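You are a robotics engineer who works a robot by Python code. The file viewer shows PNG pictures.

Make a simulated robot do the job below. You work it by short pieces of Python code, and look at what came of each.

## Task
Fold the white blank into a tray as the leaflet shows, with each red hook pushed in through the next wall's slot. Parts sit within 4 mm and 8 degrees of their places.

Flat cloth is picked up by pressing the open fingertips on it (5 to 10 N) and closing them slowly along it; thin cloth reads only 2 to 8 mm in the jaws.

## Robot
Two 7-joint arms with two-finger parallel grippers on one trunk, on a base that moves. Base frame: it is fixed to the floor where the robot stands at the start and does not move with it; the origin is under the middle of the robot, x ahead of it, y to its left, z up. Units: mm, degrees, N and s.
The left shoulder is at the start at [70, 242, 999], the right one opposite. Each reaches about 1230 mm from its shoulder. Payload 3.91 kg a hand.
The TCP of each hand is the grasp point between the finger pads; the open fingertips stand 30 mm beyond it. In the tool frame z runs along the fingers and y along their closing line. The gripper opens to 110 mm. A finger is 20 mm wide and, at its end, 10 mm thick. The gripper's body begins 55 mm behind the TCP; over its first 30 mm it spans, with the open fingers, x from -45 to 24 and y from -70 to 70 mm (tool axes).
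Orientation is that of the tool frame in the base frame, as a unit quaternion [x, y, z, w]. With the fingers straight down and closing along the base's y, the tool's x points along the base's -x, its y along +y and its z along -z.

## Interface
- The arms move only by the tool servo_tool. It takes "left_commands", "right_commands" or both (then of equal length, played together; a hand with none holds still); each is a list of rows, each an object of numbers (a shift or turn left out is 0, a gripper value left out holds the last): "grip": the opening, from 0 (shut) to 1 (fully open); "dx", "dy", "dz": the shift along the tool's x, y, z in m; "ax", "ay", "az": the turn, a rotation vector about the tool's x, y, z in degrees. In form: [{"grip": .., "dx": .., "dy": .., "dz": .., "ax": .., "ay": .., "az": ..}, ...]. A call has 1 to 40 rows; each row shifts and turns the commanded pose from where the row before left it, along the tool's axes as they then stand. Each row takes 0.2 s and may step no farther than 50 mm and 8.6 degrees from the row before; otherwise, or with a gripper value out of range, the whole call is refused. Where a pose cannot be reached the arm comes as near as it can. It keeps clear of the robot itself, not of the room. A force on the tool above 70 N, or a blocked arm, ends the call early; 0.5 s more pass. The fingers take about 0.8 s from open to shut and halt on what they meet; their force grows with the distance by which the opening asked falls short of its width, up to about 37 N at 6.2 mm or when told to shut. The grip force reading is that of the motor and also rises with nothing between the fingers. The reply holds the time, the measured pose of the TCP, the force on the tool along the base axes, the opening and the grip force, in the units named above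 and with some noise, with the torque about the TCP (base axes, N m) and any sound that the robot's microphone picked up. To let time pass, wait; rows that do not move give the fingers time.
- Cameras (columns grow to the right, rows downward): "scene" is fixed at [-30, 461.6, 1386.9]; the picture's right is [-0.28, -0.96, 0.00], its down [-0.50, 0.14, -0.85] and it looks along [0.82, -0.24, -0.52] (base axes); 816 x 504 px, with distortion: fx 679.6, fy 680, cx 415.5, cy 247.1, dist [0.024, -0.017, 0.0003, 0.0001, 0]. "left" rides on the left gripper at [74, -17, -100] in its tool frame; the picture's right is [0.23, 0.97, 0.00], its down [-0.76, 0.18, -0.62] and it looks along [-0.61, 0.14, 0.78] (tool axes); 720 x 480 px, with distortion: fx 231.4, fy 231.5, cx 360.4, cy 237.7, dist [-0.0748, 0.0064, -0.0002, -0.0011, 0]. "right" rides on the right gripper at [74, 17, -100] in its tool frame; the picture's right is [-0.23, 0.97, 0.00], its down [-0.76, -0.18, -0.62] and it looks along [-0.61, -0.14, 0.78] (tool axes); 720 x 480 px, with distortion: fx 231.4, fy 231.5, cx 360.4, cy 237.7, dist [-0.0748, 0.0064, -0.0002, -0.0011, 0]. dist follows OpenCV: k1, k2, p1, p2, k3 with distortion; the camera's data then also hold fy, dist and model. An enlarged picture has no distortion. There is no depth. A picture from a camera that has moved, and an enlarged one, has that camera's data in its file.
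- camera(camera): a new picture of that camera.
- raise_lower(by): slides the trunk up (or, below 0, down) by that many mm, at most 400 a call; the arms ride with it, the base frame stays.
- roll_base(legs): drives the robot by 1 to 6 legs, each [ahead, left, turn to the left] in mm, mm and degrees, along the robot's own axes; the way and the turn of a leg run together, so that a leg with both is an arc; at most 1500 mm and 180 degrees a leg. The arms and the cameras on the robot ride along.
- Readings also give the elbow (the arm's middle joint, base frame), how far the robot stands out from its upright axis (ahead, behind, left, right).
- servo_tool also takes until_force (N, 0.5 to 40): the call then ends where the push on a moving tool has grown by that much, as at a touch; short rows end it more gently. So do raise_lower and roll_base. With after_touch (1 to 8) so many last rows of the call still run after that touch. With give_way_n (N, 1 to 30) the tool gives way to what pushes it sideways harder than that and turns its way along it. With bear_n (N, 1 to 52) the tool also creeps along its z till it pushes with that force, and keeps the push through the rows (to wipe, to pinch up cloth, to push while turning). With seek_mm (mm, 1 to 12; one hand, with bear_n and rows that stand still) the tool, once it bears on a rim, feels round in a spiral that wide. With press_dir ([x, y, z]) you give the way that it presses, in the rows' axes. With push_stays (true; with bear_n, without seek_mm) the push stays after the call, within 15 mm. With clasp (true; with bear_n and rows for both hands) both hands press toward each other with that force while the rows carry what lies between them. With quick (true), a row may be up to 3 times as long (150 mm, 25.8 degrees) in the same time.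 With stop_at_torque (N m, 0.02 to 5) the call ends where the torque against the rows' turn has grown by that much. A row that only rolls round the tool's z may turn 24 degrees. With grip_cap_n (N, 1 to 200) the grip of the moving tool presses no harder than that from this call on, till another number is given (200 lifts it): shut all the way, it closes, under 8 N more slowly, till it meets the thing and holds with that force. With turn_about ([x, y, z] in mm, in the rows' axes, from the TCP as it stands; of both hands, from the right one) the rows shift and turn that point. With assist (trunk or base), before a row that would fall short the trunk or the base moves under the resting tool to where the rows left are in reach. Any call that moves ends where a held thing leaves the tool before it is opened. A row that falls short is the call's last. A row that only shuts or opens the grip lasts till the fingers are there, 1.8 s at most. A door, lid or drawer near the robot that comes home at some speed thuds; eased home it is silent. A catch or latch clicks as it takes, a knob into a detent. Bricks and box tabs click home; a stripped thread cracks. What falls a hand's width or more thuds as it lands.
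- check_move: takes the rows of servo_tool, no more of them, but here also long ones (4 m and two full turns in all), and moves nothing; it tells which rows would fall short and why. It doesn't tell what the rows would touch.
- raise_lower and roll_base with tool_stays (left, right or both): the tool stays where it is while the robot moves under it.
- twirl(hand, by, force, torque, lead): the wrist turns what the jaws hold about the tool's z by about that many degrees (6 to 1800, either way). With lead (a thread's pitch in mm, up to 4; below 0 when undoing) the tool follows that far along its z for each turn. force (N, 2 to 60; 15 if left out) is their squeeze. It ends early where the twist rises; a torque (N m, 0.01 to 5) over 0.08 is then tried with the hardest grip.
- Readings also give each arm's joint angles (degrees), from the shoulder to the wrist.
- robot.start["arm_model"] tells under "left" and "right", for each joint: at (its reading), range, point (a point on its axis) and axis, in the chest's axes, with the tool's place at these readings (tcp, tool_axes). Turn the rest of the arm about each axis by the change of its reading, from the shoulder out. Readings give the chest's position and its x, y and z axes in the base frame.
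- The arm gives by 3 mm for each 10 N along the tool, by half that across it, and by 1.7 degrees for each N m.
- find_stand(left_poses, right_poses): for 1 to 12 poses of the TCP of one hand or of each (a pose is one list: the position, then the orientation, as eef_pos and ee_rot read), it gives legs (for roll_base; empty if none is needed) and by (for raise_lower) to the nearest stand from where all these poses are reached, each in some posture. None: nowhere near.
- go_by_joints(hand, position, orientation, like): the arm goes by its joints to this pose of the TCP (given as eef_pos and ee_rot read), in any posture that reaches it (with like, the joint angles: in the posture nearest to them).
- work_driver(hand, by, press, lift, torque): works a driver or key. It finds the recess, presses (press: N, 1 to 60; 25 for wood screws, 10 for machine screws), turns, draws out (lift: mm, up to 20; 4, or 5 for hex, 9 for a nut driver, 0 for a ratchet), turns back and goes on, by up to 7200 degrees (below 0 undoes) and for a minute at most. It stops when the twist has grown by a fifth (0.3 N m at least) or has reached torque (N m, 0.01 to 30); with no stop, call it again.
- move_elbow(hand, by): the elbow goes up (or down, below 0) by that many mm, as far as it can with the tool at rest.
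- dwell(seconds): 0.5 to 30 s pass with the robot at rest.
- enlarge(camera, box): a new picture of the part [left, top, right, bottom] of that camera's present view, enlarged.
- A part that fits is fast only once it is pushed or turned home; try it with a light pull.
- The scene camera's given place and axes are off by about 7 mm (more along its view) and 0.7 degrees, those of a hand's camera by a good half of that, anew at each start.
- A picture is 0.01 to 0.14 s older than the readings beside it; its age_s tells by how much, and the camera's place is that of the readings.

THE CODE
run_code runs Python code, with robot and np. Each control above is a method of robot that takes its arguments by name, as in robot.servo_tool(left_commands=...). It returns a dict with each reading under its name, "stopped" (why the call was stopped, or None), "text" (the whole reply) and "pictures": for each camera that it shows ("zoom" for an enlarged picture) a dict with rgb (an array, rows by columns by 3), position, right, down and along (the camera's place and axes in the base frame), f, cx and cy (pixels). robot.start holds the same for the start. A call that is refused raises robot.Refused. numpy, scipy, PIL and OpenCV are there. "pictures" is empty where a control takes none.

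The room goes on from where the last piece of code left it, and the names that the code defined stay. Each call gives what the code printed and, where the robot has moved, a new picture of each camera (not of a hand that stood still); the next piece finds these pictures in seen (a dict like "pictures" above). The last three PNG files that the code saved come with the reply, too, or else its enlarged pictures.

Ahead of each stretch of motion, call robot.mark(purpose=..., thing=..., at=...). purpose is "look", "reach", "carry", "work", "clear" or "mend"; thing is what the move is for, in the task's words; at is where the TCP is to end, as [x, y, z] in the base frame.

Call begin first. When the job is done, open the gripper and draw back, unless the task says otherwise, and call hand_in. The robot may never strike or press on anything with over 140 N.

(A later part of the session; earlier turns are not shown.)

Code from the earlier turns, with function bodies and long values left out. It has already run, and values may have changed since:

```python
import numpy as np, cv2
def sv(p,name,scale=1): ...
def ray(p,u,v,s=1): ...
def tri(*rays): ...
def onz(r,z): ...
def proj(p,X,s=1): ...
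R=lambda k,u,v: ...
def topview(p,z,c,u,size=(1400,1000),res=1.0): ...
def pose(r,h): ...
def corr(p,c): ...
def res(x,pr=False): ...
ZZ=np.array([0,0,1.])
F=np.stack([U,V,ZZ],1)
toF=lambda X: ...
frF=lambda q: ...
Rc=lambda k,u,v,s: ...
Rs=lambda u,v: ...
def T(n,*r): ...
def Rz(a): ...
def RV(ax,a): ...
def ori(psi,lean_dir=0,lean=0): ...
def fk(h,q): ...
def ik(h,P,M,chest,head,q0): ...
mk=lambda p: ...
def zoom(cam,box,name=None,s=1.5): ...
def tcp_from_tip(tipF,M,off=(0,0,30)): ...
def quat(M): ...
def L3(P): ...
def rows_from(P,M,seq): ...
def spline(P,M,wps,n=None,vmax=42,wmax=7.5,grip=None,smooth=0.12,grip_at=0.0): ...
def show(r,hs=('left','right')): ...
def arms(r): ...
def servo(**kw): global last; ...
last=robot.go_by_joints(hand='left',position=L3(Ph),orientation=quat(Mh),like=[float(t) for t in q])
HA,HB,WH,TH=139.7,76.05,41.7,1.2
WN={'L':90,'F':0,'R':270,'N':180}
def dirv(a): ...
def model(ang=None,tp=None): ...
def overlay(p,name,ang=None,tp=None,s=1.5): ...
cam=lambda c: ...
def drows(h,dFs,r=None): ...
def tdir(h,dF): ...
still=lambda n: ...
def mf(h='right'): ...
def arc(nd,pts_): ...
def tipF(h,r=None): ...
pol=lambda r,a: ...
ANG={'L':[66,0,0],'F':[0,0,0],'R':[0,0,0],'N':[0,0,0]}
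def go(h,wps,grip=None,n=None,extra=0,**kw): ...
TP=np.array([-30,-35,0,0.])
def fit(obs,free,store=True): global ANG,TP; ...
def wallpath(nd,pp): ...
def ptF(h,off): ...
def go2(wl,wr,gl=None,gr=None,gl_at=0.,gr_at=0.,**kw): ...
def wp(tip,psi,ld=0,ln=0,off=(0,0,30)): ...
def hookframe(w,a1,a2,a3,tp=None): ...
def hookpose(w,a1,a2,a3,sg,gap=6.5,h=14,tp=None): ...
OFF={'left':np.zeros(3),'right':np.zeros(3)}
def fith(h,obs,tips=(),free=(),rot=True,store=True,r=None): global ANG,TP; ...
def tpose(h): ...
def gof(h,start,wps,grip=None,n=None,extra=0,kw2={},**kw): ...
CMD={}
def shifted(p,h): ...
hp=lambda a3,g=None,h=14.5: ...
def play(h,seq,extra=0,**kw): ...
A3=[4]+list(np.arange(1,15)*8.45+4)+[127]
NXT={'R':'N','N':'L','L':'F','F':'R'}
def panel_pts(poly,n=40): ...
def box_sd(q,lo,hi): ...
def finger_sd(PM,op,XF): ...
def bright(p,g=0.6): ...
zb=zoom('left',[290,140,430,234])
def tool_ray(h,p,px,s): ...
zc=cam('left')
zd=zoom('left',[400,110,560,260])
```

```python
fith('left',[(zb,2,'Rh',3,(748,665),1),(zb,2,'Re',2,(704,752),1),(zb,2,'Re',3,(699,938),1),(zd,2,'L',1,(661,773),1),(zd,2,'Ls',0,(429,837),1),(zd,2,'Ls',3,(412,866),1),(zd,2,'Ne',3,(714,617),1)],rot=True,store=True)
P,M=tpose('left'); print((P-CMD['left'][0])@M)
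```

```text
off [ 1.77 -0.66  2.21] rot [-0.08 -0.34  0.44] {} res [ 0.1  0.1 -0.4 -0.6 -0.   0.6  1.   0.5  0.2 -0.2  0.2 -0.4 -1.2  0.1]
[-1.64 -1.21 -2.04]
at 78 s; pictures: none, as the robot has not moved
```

```python
def bend(h,w,a1,sg,back=-14,name=''):
    hp=lambda a3,g=None,hh=14.5:hookpose(w,a1,back*np.clip((a3-20)/65,0,1),a3,sg,gap=6.5,h=hh)+(g,)
    robot.mark(purpose='work',thing='bend the red hook of the '+name,at=L3(hp(127)[0]))
    CMD[h]=(tpose(h)[0],CMD[h][1])
    show(play(h,[hp(0,0)],grip_cap_n=8,extra=2),[h])
    show(play(h,[hp(a) for a in A3],extra=1))
    zb=zoom(h,[280,140,440,246]); overlay(bright(shifted(zb,h)),'a',{**ANG,w:[a1,back,127]},s=2)
    return hp
hp=bend('left','R',51,1,name='front wall')
```

```text
left tip [-228.79 -117.06    9.87] psi 180.1 lean [  0.17 -38.64] F [-2.69 -0.12  0.  ] M [0.03 0.07 0.05] op 0.5 gf 28.7
left tip [-202.56 -110.28   14.86] psi 61.7 lean [ -0.12 -39.21] F [3.23 3.26 6.6 ] M [ 0.11 -0.04 -0.01] op 0.4 gf 28.4
right tip [ 58.65 -31.77   3.52] psi 179.9 lean [14.97 -0.26] F [-0.44 -0.06 21.3 ] M [-0.21  0.01  0.02] op 50.8 gf 0.6
at 82 s; pictures: scene, left, a.png
```

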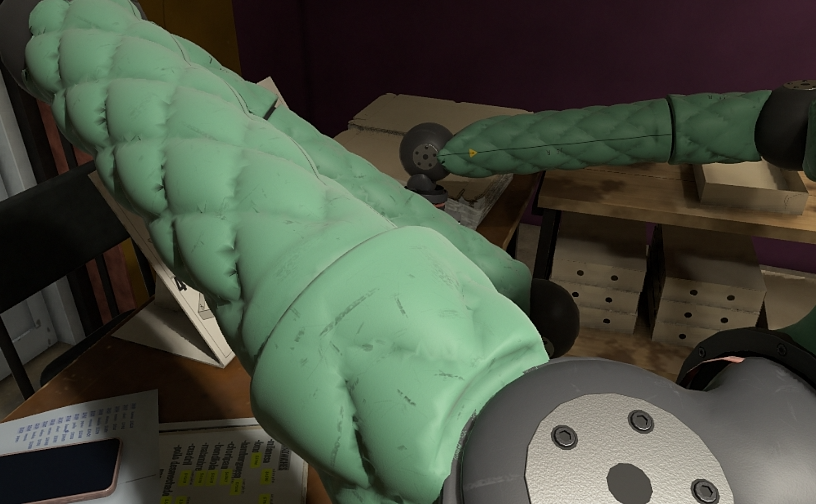

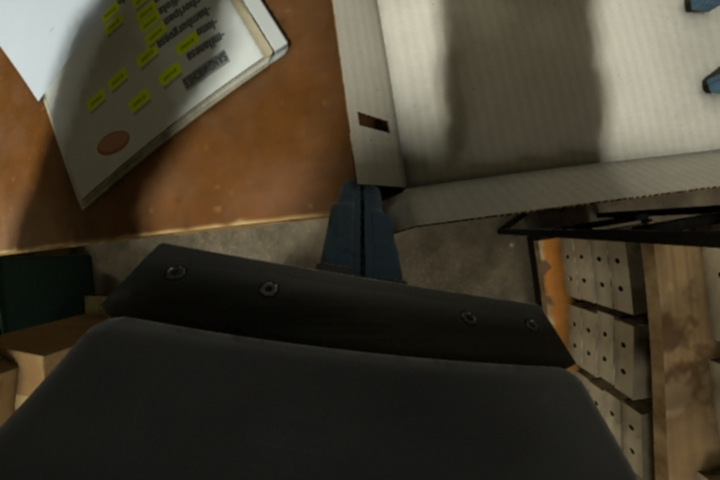

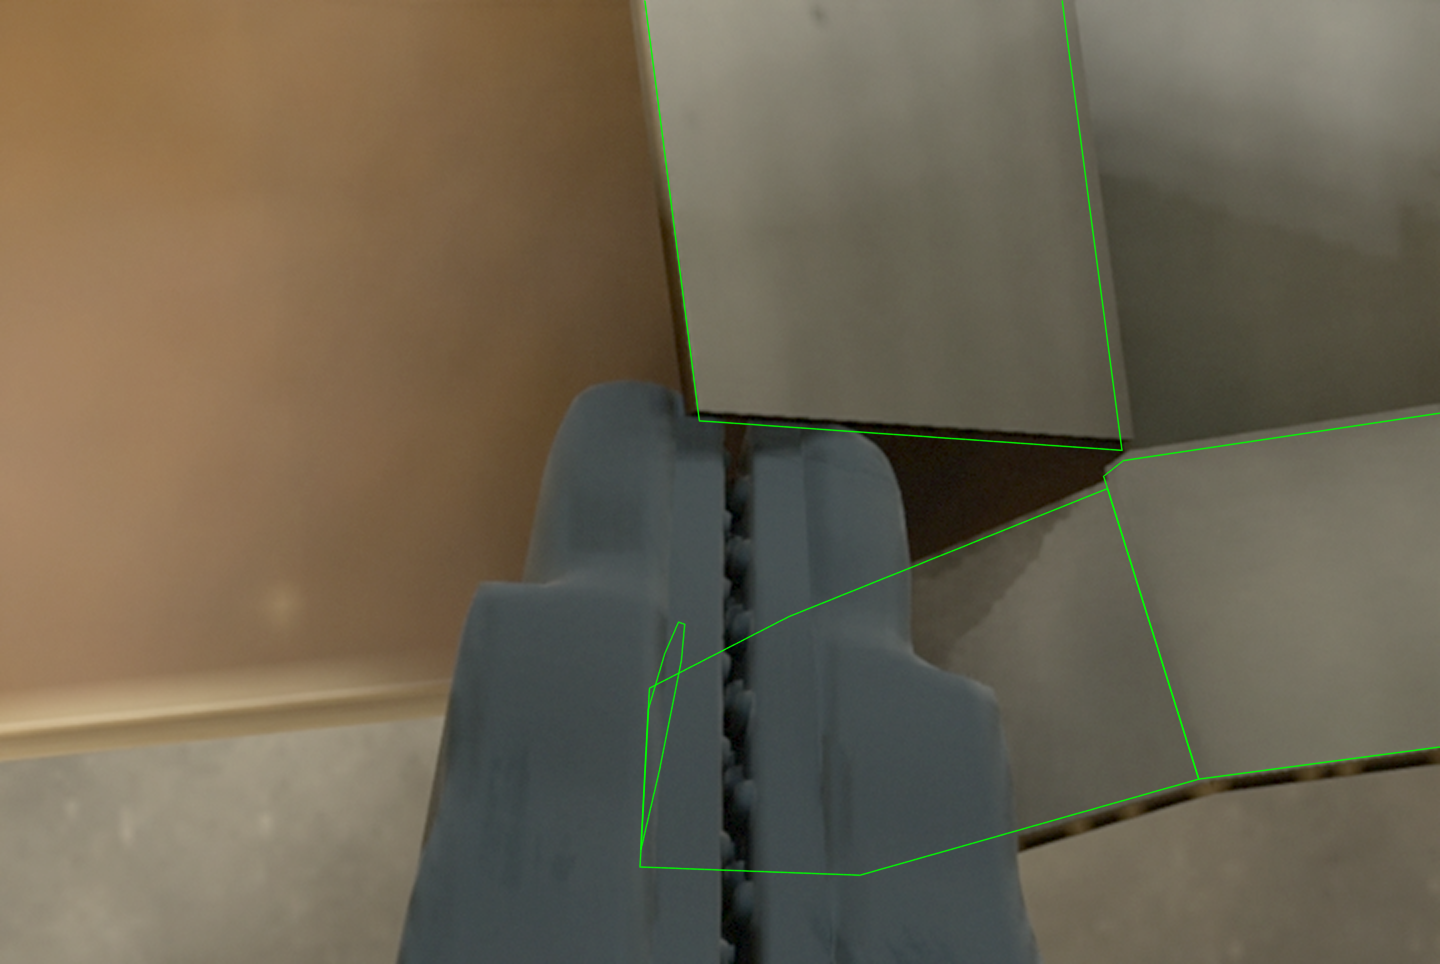

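```python
arms(last)
def release(h,w,a1,sg,back,name,hh=52):
    q=lambda a2,a3,g=None,hh=14.5:hookpose(w,a1,a2,a3,sg,gap=6.5,h=hh)+(g,)
    seq=[q(back*.9,121),q(back*.8,112),q(back*.7,103,8),q(back*.6,94,8),q(back*.6,88,8,20),q(back*.6,85,8,35),q(back*.6,83,22,hh)]
    robot.mark(purpose='clear',thing='red hook of the '+name,at=L3(seq[-1][0]))
    show(play(h,seq))
release('left','R',51,1,-14,'front wall',60); arms(last)
ANG['R']=[52,0,66]
zb=zoom('left',[280,130,480,264]); overlay(bright(zb),'b',ANG,s=2)
```

```text
left [107.0, 28.4, -133.9, 140.0, 63.0, -94.7, -32.9] elbow [-334.  137.  479.]
right [83.6, 16.0, -95.8, 83.7, -81.0, 78.6, -80.2] elbow [ 175. -528.  298.]
chest [64.1, 100.0, 1120.7]
left tip [-214.06 -136.02   50.74] psi 109.6 lean [  0.08 -39.16] F [0.33 0.58 0.4 ] M [-0.03  0.01 -0.02] op 22.0 gf 0.2
right tip [ 58.68 -31.73   3.53] psi 179.9 lean [15.08 -0.23] F [-1.8  -1.81 19.1 ] M [-0.21  0.02  0.  ] op 50.8 gf 0.3
left [103.9, 30.9, -125.2, 143.3, 66.6, -102.7, 5.1] elbow [-342.  148.  456.]
right [83.6, 16.1, -95.7, 83.7, -80.9, 78.6, -80.2] elbow [ 179. -528.  296.]
chest [64.7, 100.9, 1119.5]
at 84 s; pictures: scene, left, b.png
```

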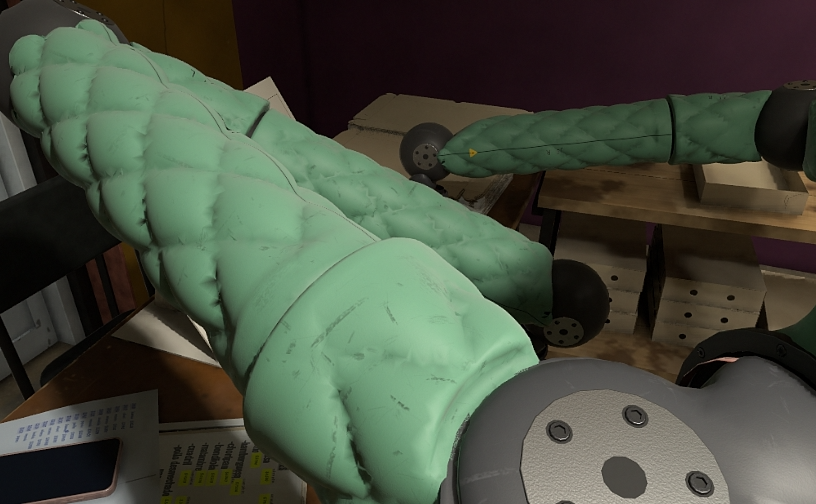

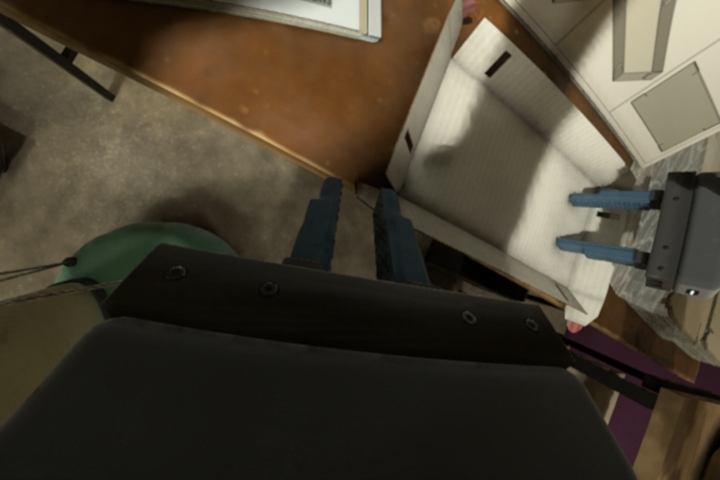

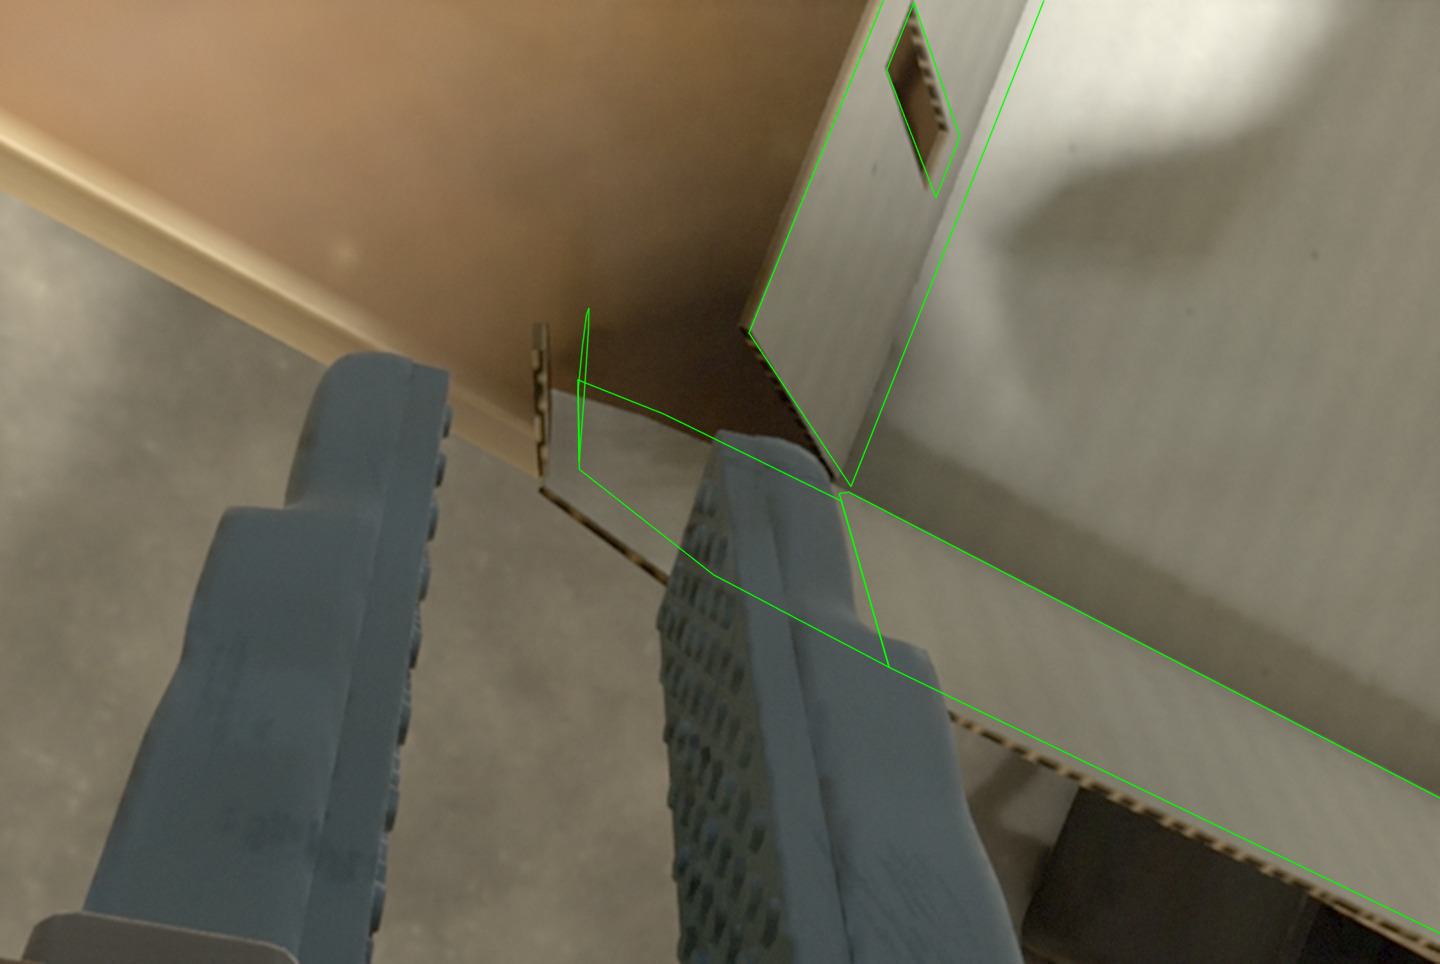

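```python
ANG['R']=[51,-5,65]
def wallpose(w,a1,along,h,sg,tilt,tp=None):
    tp=TP if tp is None else tp;nd=WN[w]
    n=dirv(nd+tp[3]);t=dirv(nd-90+tp[3]);dn=HB if w in 'LR' else HA
    c,s=np.cos(np.radians(a1)),np.sin(np.radians(a1));up=c*n+s*ZZ
    ct,st_=np.cos(np.radians(tilt)),np.sin(np.radians(tilt))
    zz=-(ct*up+st_*t);xx=sg*(ct*t-st_*up);M=F@np.stack([xx,np.cross(zz,xx),zz],1)
    return tcp_from_tip(np.array([tp[0],tp[1],0.7])+dn*n+along*t+h*up,M),M
def unhold(h,dz=12):
    "first rows off a pressing hold: the commanded pose lies about 6 mm deeper than the tool"
    P,M=pose(last,h); CMD[h]=(P-6*ZZ,M); return [(P+1*ZZ,M,None),(P+dz*ZZ,M,None)]
G=wallpose('F',66,56,22,-1,35)
robot.mark(purpose='reach',thing='far wall of the white blank',at=L3(G[0]))
s0=unhold('right')
s1=spline(*s0[-1][:2],[wp((70,-50,58),150,330,20),(G[0]-42*G[1][:,2],G[1]),G],grip=34,wmax=8,vmax=30,smooth=0.06)
show(play('right',s0+s1)); arms(last)
zb=zoom('right',[260,110,480,260]); overlay(bright(zb),'b',ANG,s=2)
zc=zoom('left',[520,150,720,350]); overlay(zc,'c',ANG,s=2)
```

```text
left tip [-214.42 -136.81   51.75] psi 109.6 lean [  0.18 -39.2 ] F [-0.11 -0.19  0.  ] M [-0.01  0.04  0.01] op 22.0 gf 0.2
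right tip [116.02 -86.36  19.41] psi 74.3 lean [ 19.49 -35.18] F [-0.33  0.5  -0.4 ] M [ 0.01 -0.01  0.03] op 33.7 gf 0.0
left [104.0, 30.8, -125.2, 143.5, 66.6, -102.8, 5.2] elbow [-342.  148.  456.]
right [77.6, 35.8, -91.3, 98.4, -80.6, 45.3, 4.9] elbow [ 209. -713.  259.]
chest [66.1, 98.7, 1119.3]
at 89 s; pictures: scene, right, b.png, c.png
```

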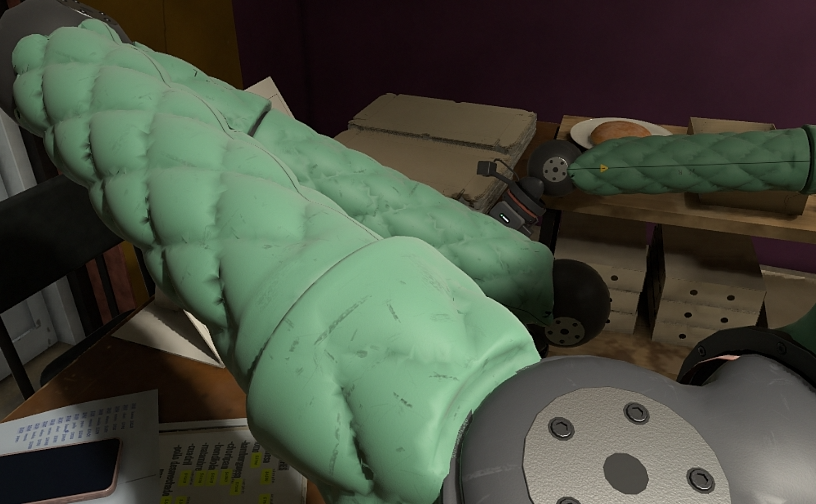

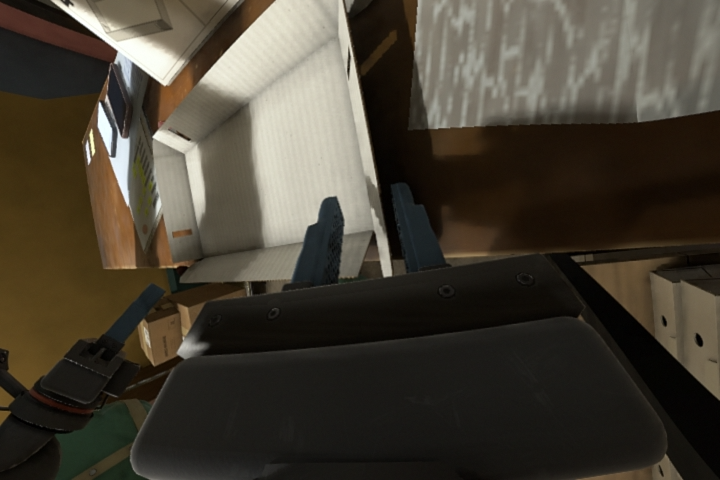

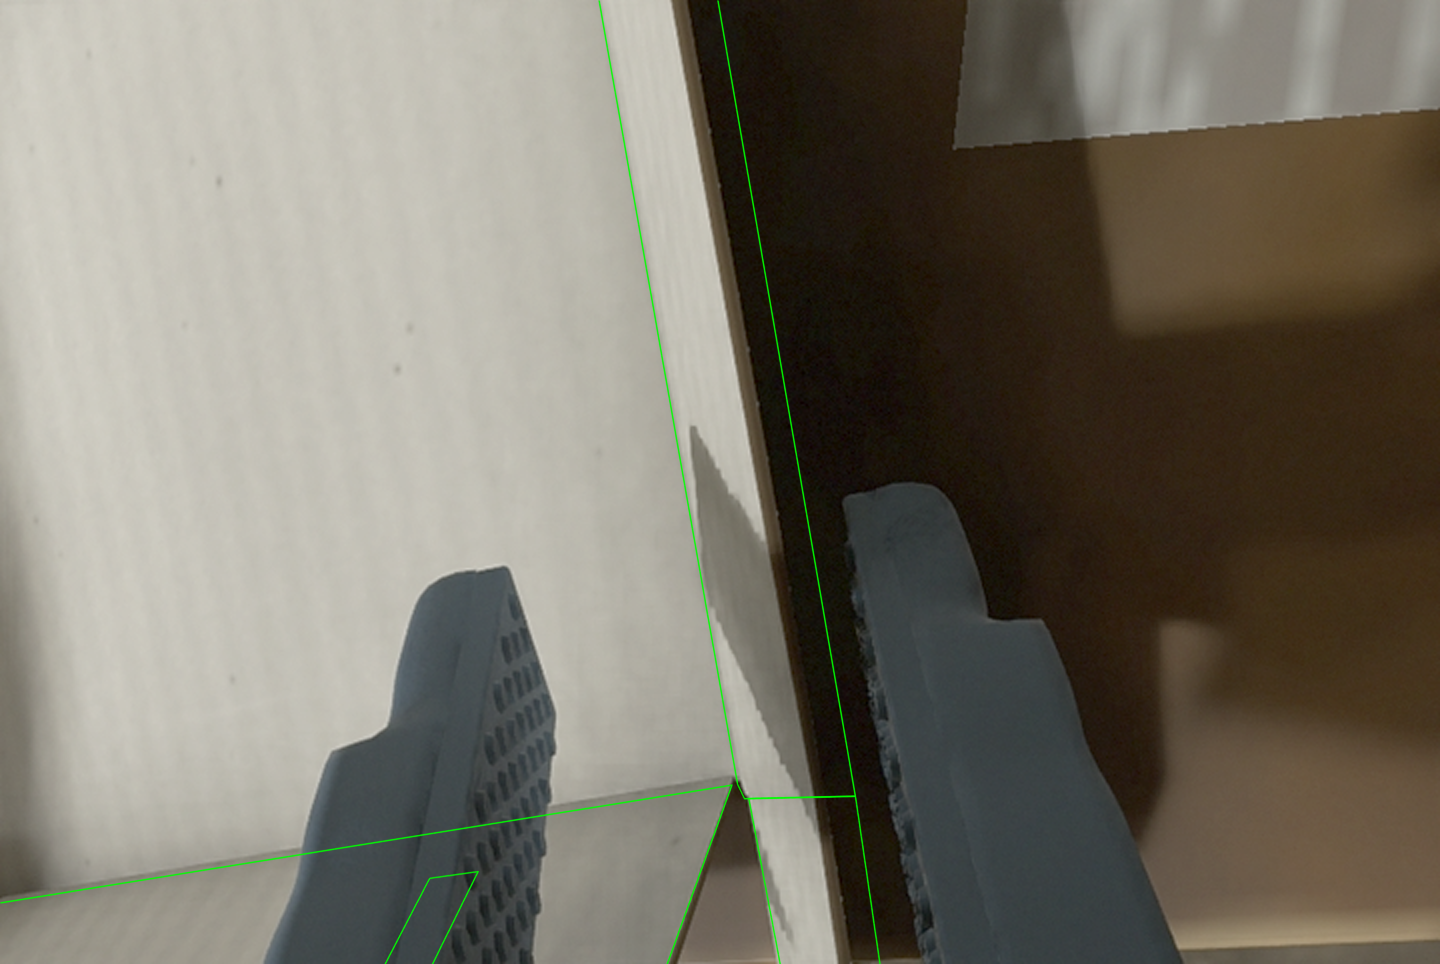

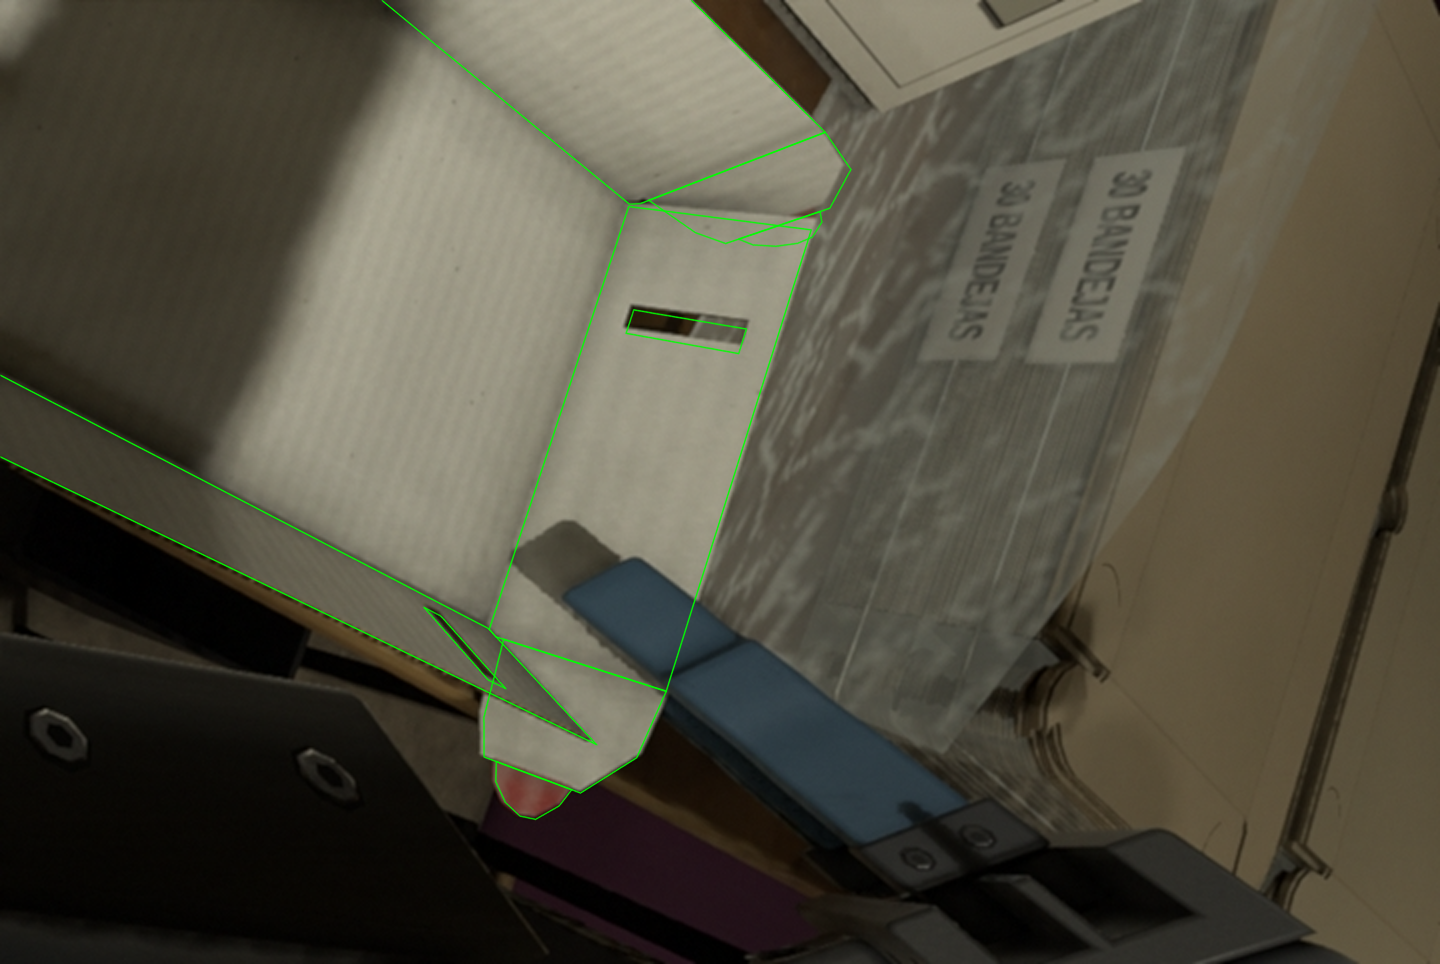

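```python
robot.mark(purpose='work',thing='hold the far wall upright',at=L3(wallpose('F',86,56,22,-1,35)[0]))
show(play('right',[G+(0,)]*3+[wallpose('F',a,56,22,-1,35)+(None,) for a in (69,76,83,86)],grip_cap_n=200))
ANG['F'][0]=86
zc=zoom('left',[370,0,720,350]); overlay(zc,'c',ANG,s=2)
Hk=hookpose('L',82,0,0,-1,h=70)
chest=np.array(last['chest position'])
for q0 in [[62,25,-65,75,72,-85,20]]:
    q,e,el=ik('left',*Hk,chest,0,np.array(q0,float)); print(np.round(q),e,toF(el))
    qa=np.array(last['left_joint angles'])
    for t in np.linspace(0,1,9):
        p,m,pp=fk('left',qa+(q-qa)*t); print('  ',np.round(toF(p+30*m[:,2]+chest)),np.round(toF(pp[5]+chest)),np.round(toF(pp[3]+chest)),F.T@m[:,0])
```

```text
left tip [-214.33 -136.75   51.65] psi 109.6 lean [  0.18 -39.2 ] F [0.08 0.42 0.4 ] M [-0.01 -0.03  0.01] op 22.0 gf 0.2
right tip [109.68 -85.19  23.83] psi 87.5 lean [  3.03 -35.16] F [-0.22 -0.03  5.7 ] M [-0.02  0.08 -0.03] op 1.0 gf 37.3
[ 70.  28. -64.  77.  77. -99.  10.] 0.0002963446690110844 [-328.55  125.87  209.68]
   [-216. -139.   60.] [-217. -280.  229.] [-340.  147.  460.] [-0.27  0.74  0.61]
   [-142. -144.   58.] [-143. -274.  236.] [-331.  147.  429.] [-0.41  0.74  0.54]
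   [ -72. -143.   63.] [ -73. -260.  250.] [-324.  147.  398.] [-0.55  0.71  0.44]
   [  -9. -134.   72.] [  -7. -234.  268.] [-319.  145.  367.] [-0.67  0.66  0.34]
   [  46. -115.   83.] [  50. -194.  288.] [-316.  143.  335.] [-0.78  0.58  0.24]
   [ 93. -86.  91.] [  98. -141.  304.] [-316.  140.  304.] [-0.87  0.47  0.14]
   [129. -46.  93.] [134. -75. 311.] [-318.  136.  272.] [-0.94  0.33  0.07]
   [153.   2.  87.] [157.   3. 307.] [-322.  131.  241.] [-0.99  0.17  0.02]
   [164.  56.  70.] [164.  87. 288.] [-329.  126.  210.] [-1. -0.  0.]
at 91 s; pictures: scene, right, c.png
```

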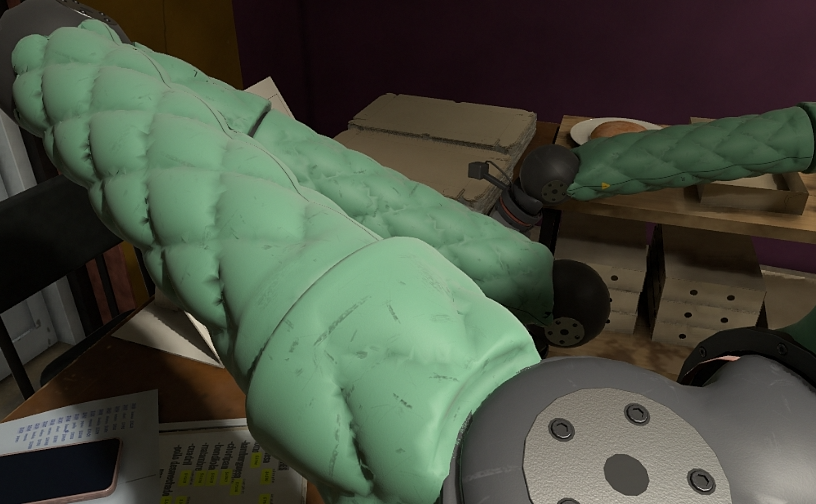

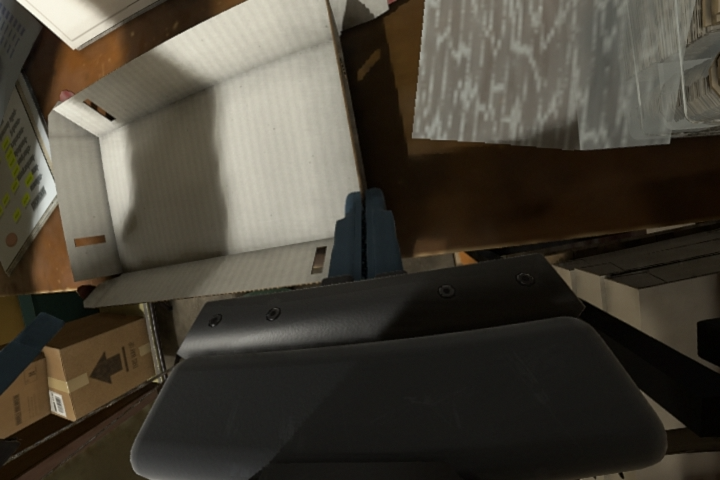

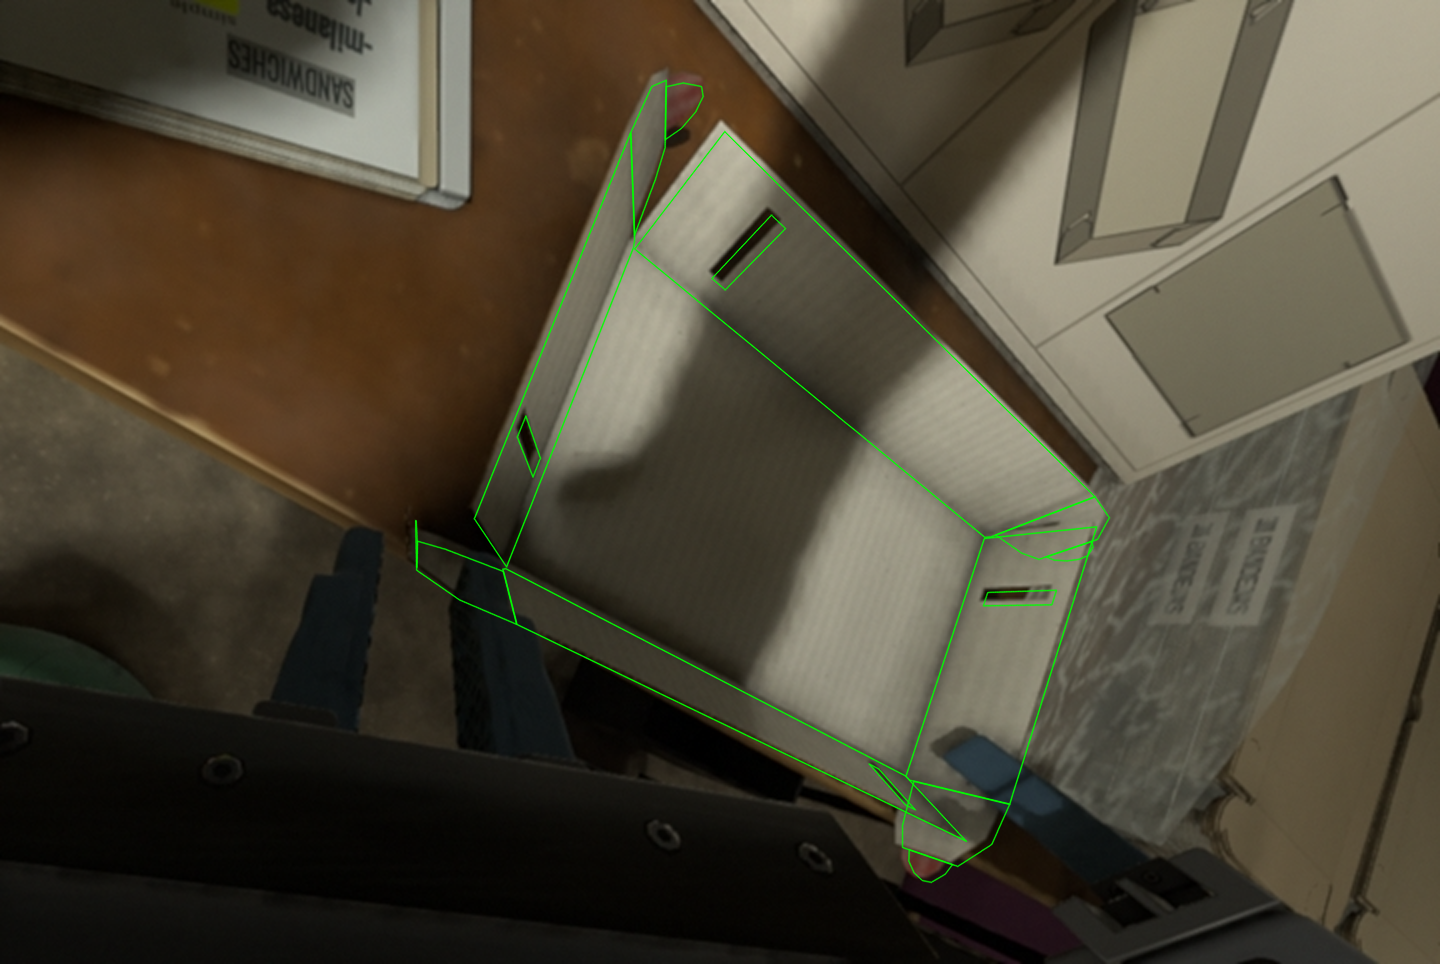

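```python
Im=wp((-70,5,75),165)
q,e,el=ik('left',*Im,chest,0,np.array([58,50,-62,118,72,-95,15.])); print(np.round(q),e,toF(el))
qa=np.array(last['left_joint angles']); ok=True
for t in np.linspace(0,1,7):
    p,m,pp=fk('left',qa+(q-qa)*t); tp_=toF(p+30*m[:,2]+chest); print('  ',np.round(tp_),np.round(toF(pp[5]+chest))); ok&=tp_[2]>55 and tp_[0]<-40
if ok:
    robot.mark(purpose='reach',thing='red hook of the back wall',at=L3(hookpose('L',78,0,0,-1)[0]))
    last=robot.go_by_joints(hand='left',position=L3(Im[0]),orientation=quat(Im[1]),like=[float(t) for t in q]); show(last,['left'])
    show(gof('left',pose(last,'left'),[hookpose('L',78,0,0,-1,gap=-10,h=68),hookpose('L',78,0,0,-1,h=40)],grip=24)); arms(last)
    zb=zoom('left',[240,60,480,240]); overlay(bright(zb),'b',ANG,s=2)
    za=zoom('scene',[330,215,500,320]); overlay(za,'a',ANG,s=2)
```

```text
[  61.   49.  -62.  115.   76. -102.   11.] 0.00021588094507182521 [-525.25  189.47  198.83]
   [-216. -139.   60.] [-217. -280.  229.]
   [-173. -155.   56.] [-173. -273.  242.]
   [-135. -156.   59.] [-133. -249.  258.]
   [-103. -139.   64.] [ -99. -208.  273.]
   [ -80. -106.   70.] [ -75. -150.  285.]
   [-68. -57.  74.] [-65. -77. 293.]
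   [-70.   5.  75.] [-70.   5. 295.]
left tip [-70.1   6.   74.8] psi 165.0 lean [0.09 0.13] F [-0.55 -0.25 -0.3 ] M [-0.02  0.01 -0.02] op 22.0 gf 0.0
left tip [164.7   55.04  40.04] psi 180.3 lean [-0.05 11.88] F [ 0.67 -0.28 -0.6 ] M [-0.02  0.02 -0.02] op 25.0 gf 0.2
right tip [108.64 -84.97  23.12] psi 87.4 lean [  3.28 -35.44] F [-0.67  1.    7.2 ] M [-0.01  0.01 -0.03] op 1.0 gf 37.2
left [66.5, 27.7, -60.4, 76.4, 76.7, -99.4, 9.1] elbow [-339.  118.  181.]
right [83.7, 34.7, -98.5, 105.9, -107.8, 44.9, 21.6] elbow [ 213. -698.  305.]
chest [66.8, 99.6, 1120.2]
at 98 s; pictures: scene, left, b.png, a.png
```

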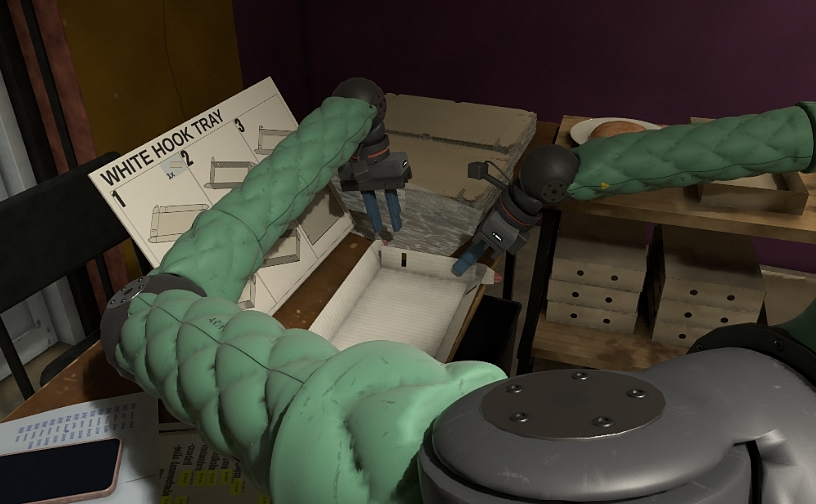

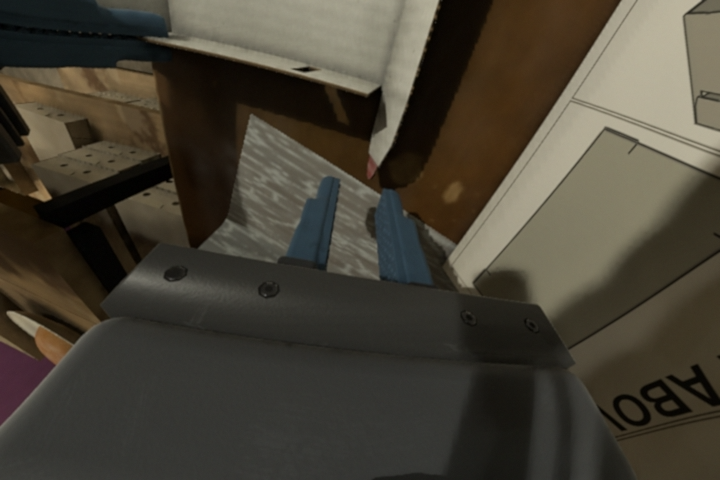

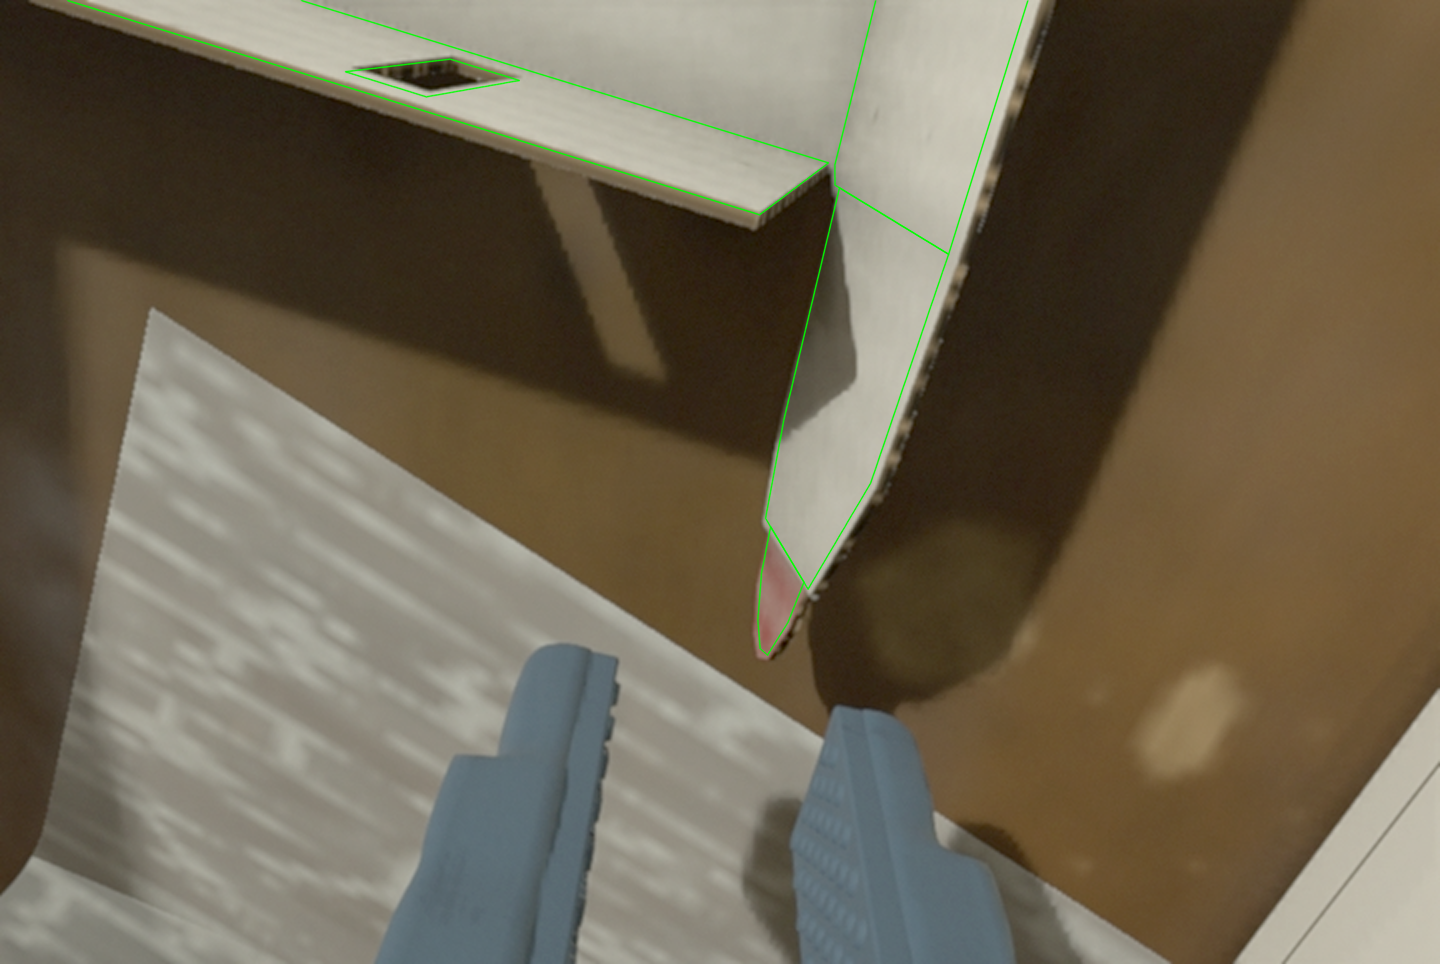

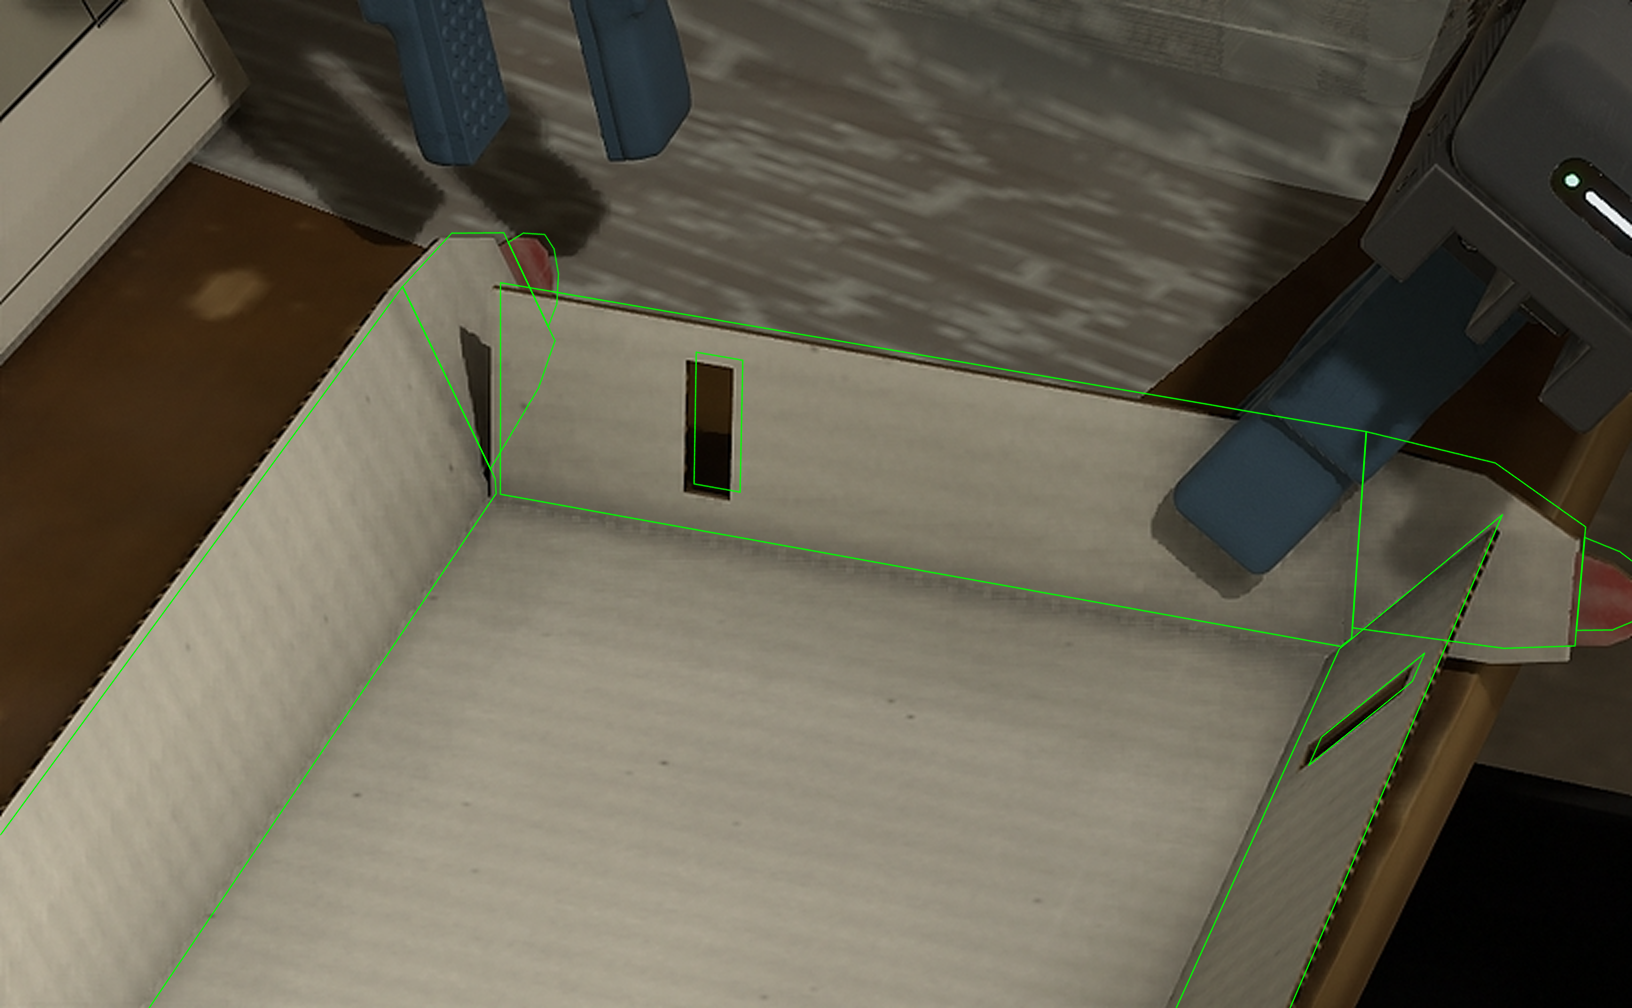

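```python
OFF['left']=np.array([-0.3,0,0])
show(gof('left',tpose('left'),[hookpose('L',78,0,0,-1,gap=6.5,h=14.5)],grip=18,n=4),['left'])
zb=zoom('left',[300,130,420,210]); overlay(shifted(zb,'left'),'b',ANG,s=2)
def bend2(h,w,a1,sg,back=0,name='',a1e=None):
    a1e=a1 if a1e is None else a1e
    hp=lambda a3,g=None,hh=14.5:hookpose(w,a1+(a1e-a1)*np.clip(a3/80,0,1),back*np.clip((a3-20)/65,0,1),a3,sg,gap=6.5,h=hh)+(g,)
    robot.mark(purpose='work',thing='bend the red hook of the '+name,at=L3(hp(129)[0]))
    show(play(h,[hp(0,0)],grip_cap_n=8),[h])
    show(play(h,[hp(a) for a in [4]+list(np.arange(1,16)*8.1+4)+[129]],extra=1))
    zb=zoom(h,[280,140,440,246]); overlay(bright(shifted(zb,h)),'a',{**ANG,w:[a1e,back,129]},s=2)
bend2('left','L',78,-1,name='back wall')
release('left','L',78,-1,0,'back wall',56)
ANG['L']=[66,0,66]
zc=zoom('left',[260,100,460,234]); overlay(zc,'c',ANG,s=2)
```

```text
left tip [165.17  47.42  15.35] psi 180.3 lean [ 0.06 11.91] F [-0.41 -0.64 -0.1 ] M [-0.01  0.03 -0.02] op 18.7 gf 0.1
left tip [165.05  47.59  15.05] psi 180.3 lean [-0.19 11.95] F [ 0.5  -0.75 -0.2 ] M [ 0.02 -0.05  0.  ] op 0.2 gf 34.2
left tip [136.91  35.42  17.06] psi 50.6 lean [-0.14 12.03] F [-0.95  1.05 -0.4 ] M [-0.02  0.02  0.01] op 0.2 gf 34.1
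right tip [109.33 -84.95  23.14] psi 87.2 lean [  2.9  -35.54] F [0.44 0.06 6.2 ] M [ 0.05 -0.02 -0.25] op 1.1 gf 36.8
Traceback (most recent call last):
  File "code51", line 13, in <module>
    release('left','L',78,-1,0,'back wall',56)
    ~~~~~~~^^^^^^^^^^^^^^^^^^^^^^^^^^^^^^^^^^^
  File "code47", line 7, in release
    show(play(h,seq))
         ~~~~^^^^^^^
  File "code39", line 6, in play
    r=servo(**{h+'_commands':rr},**kw); CMD[h]=seq[-1][:2]
  File "code15", line 36, in servo
    last=robot.servo_tool(**kw); return last
Refused: row 2 steps farther than a row can; nothing moved
at 104 s; pictures: scene, left, b.png, a.png
```

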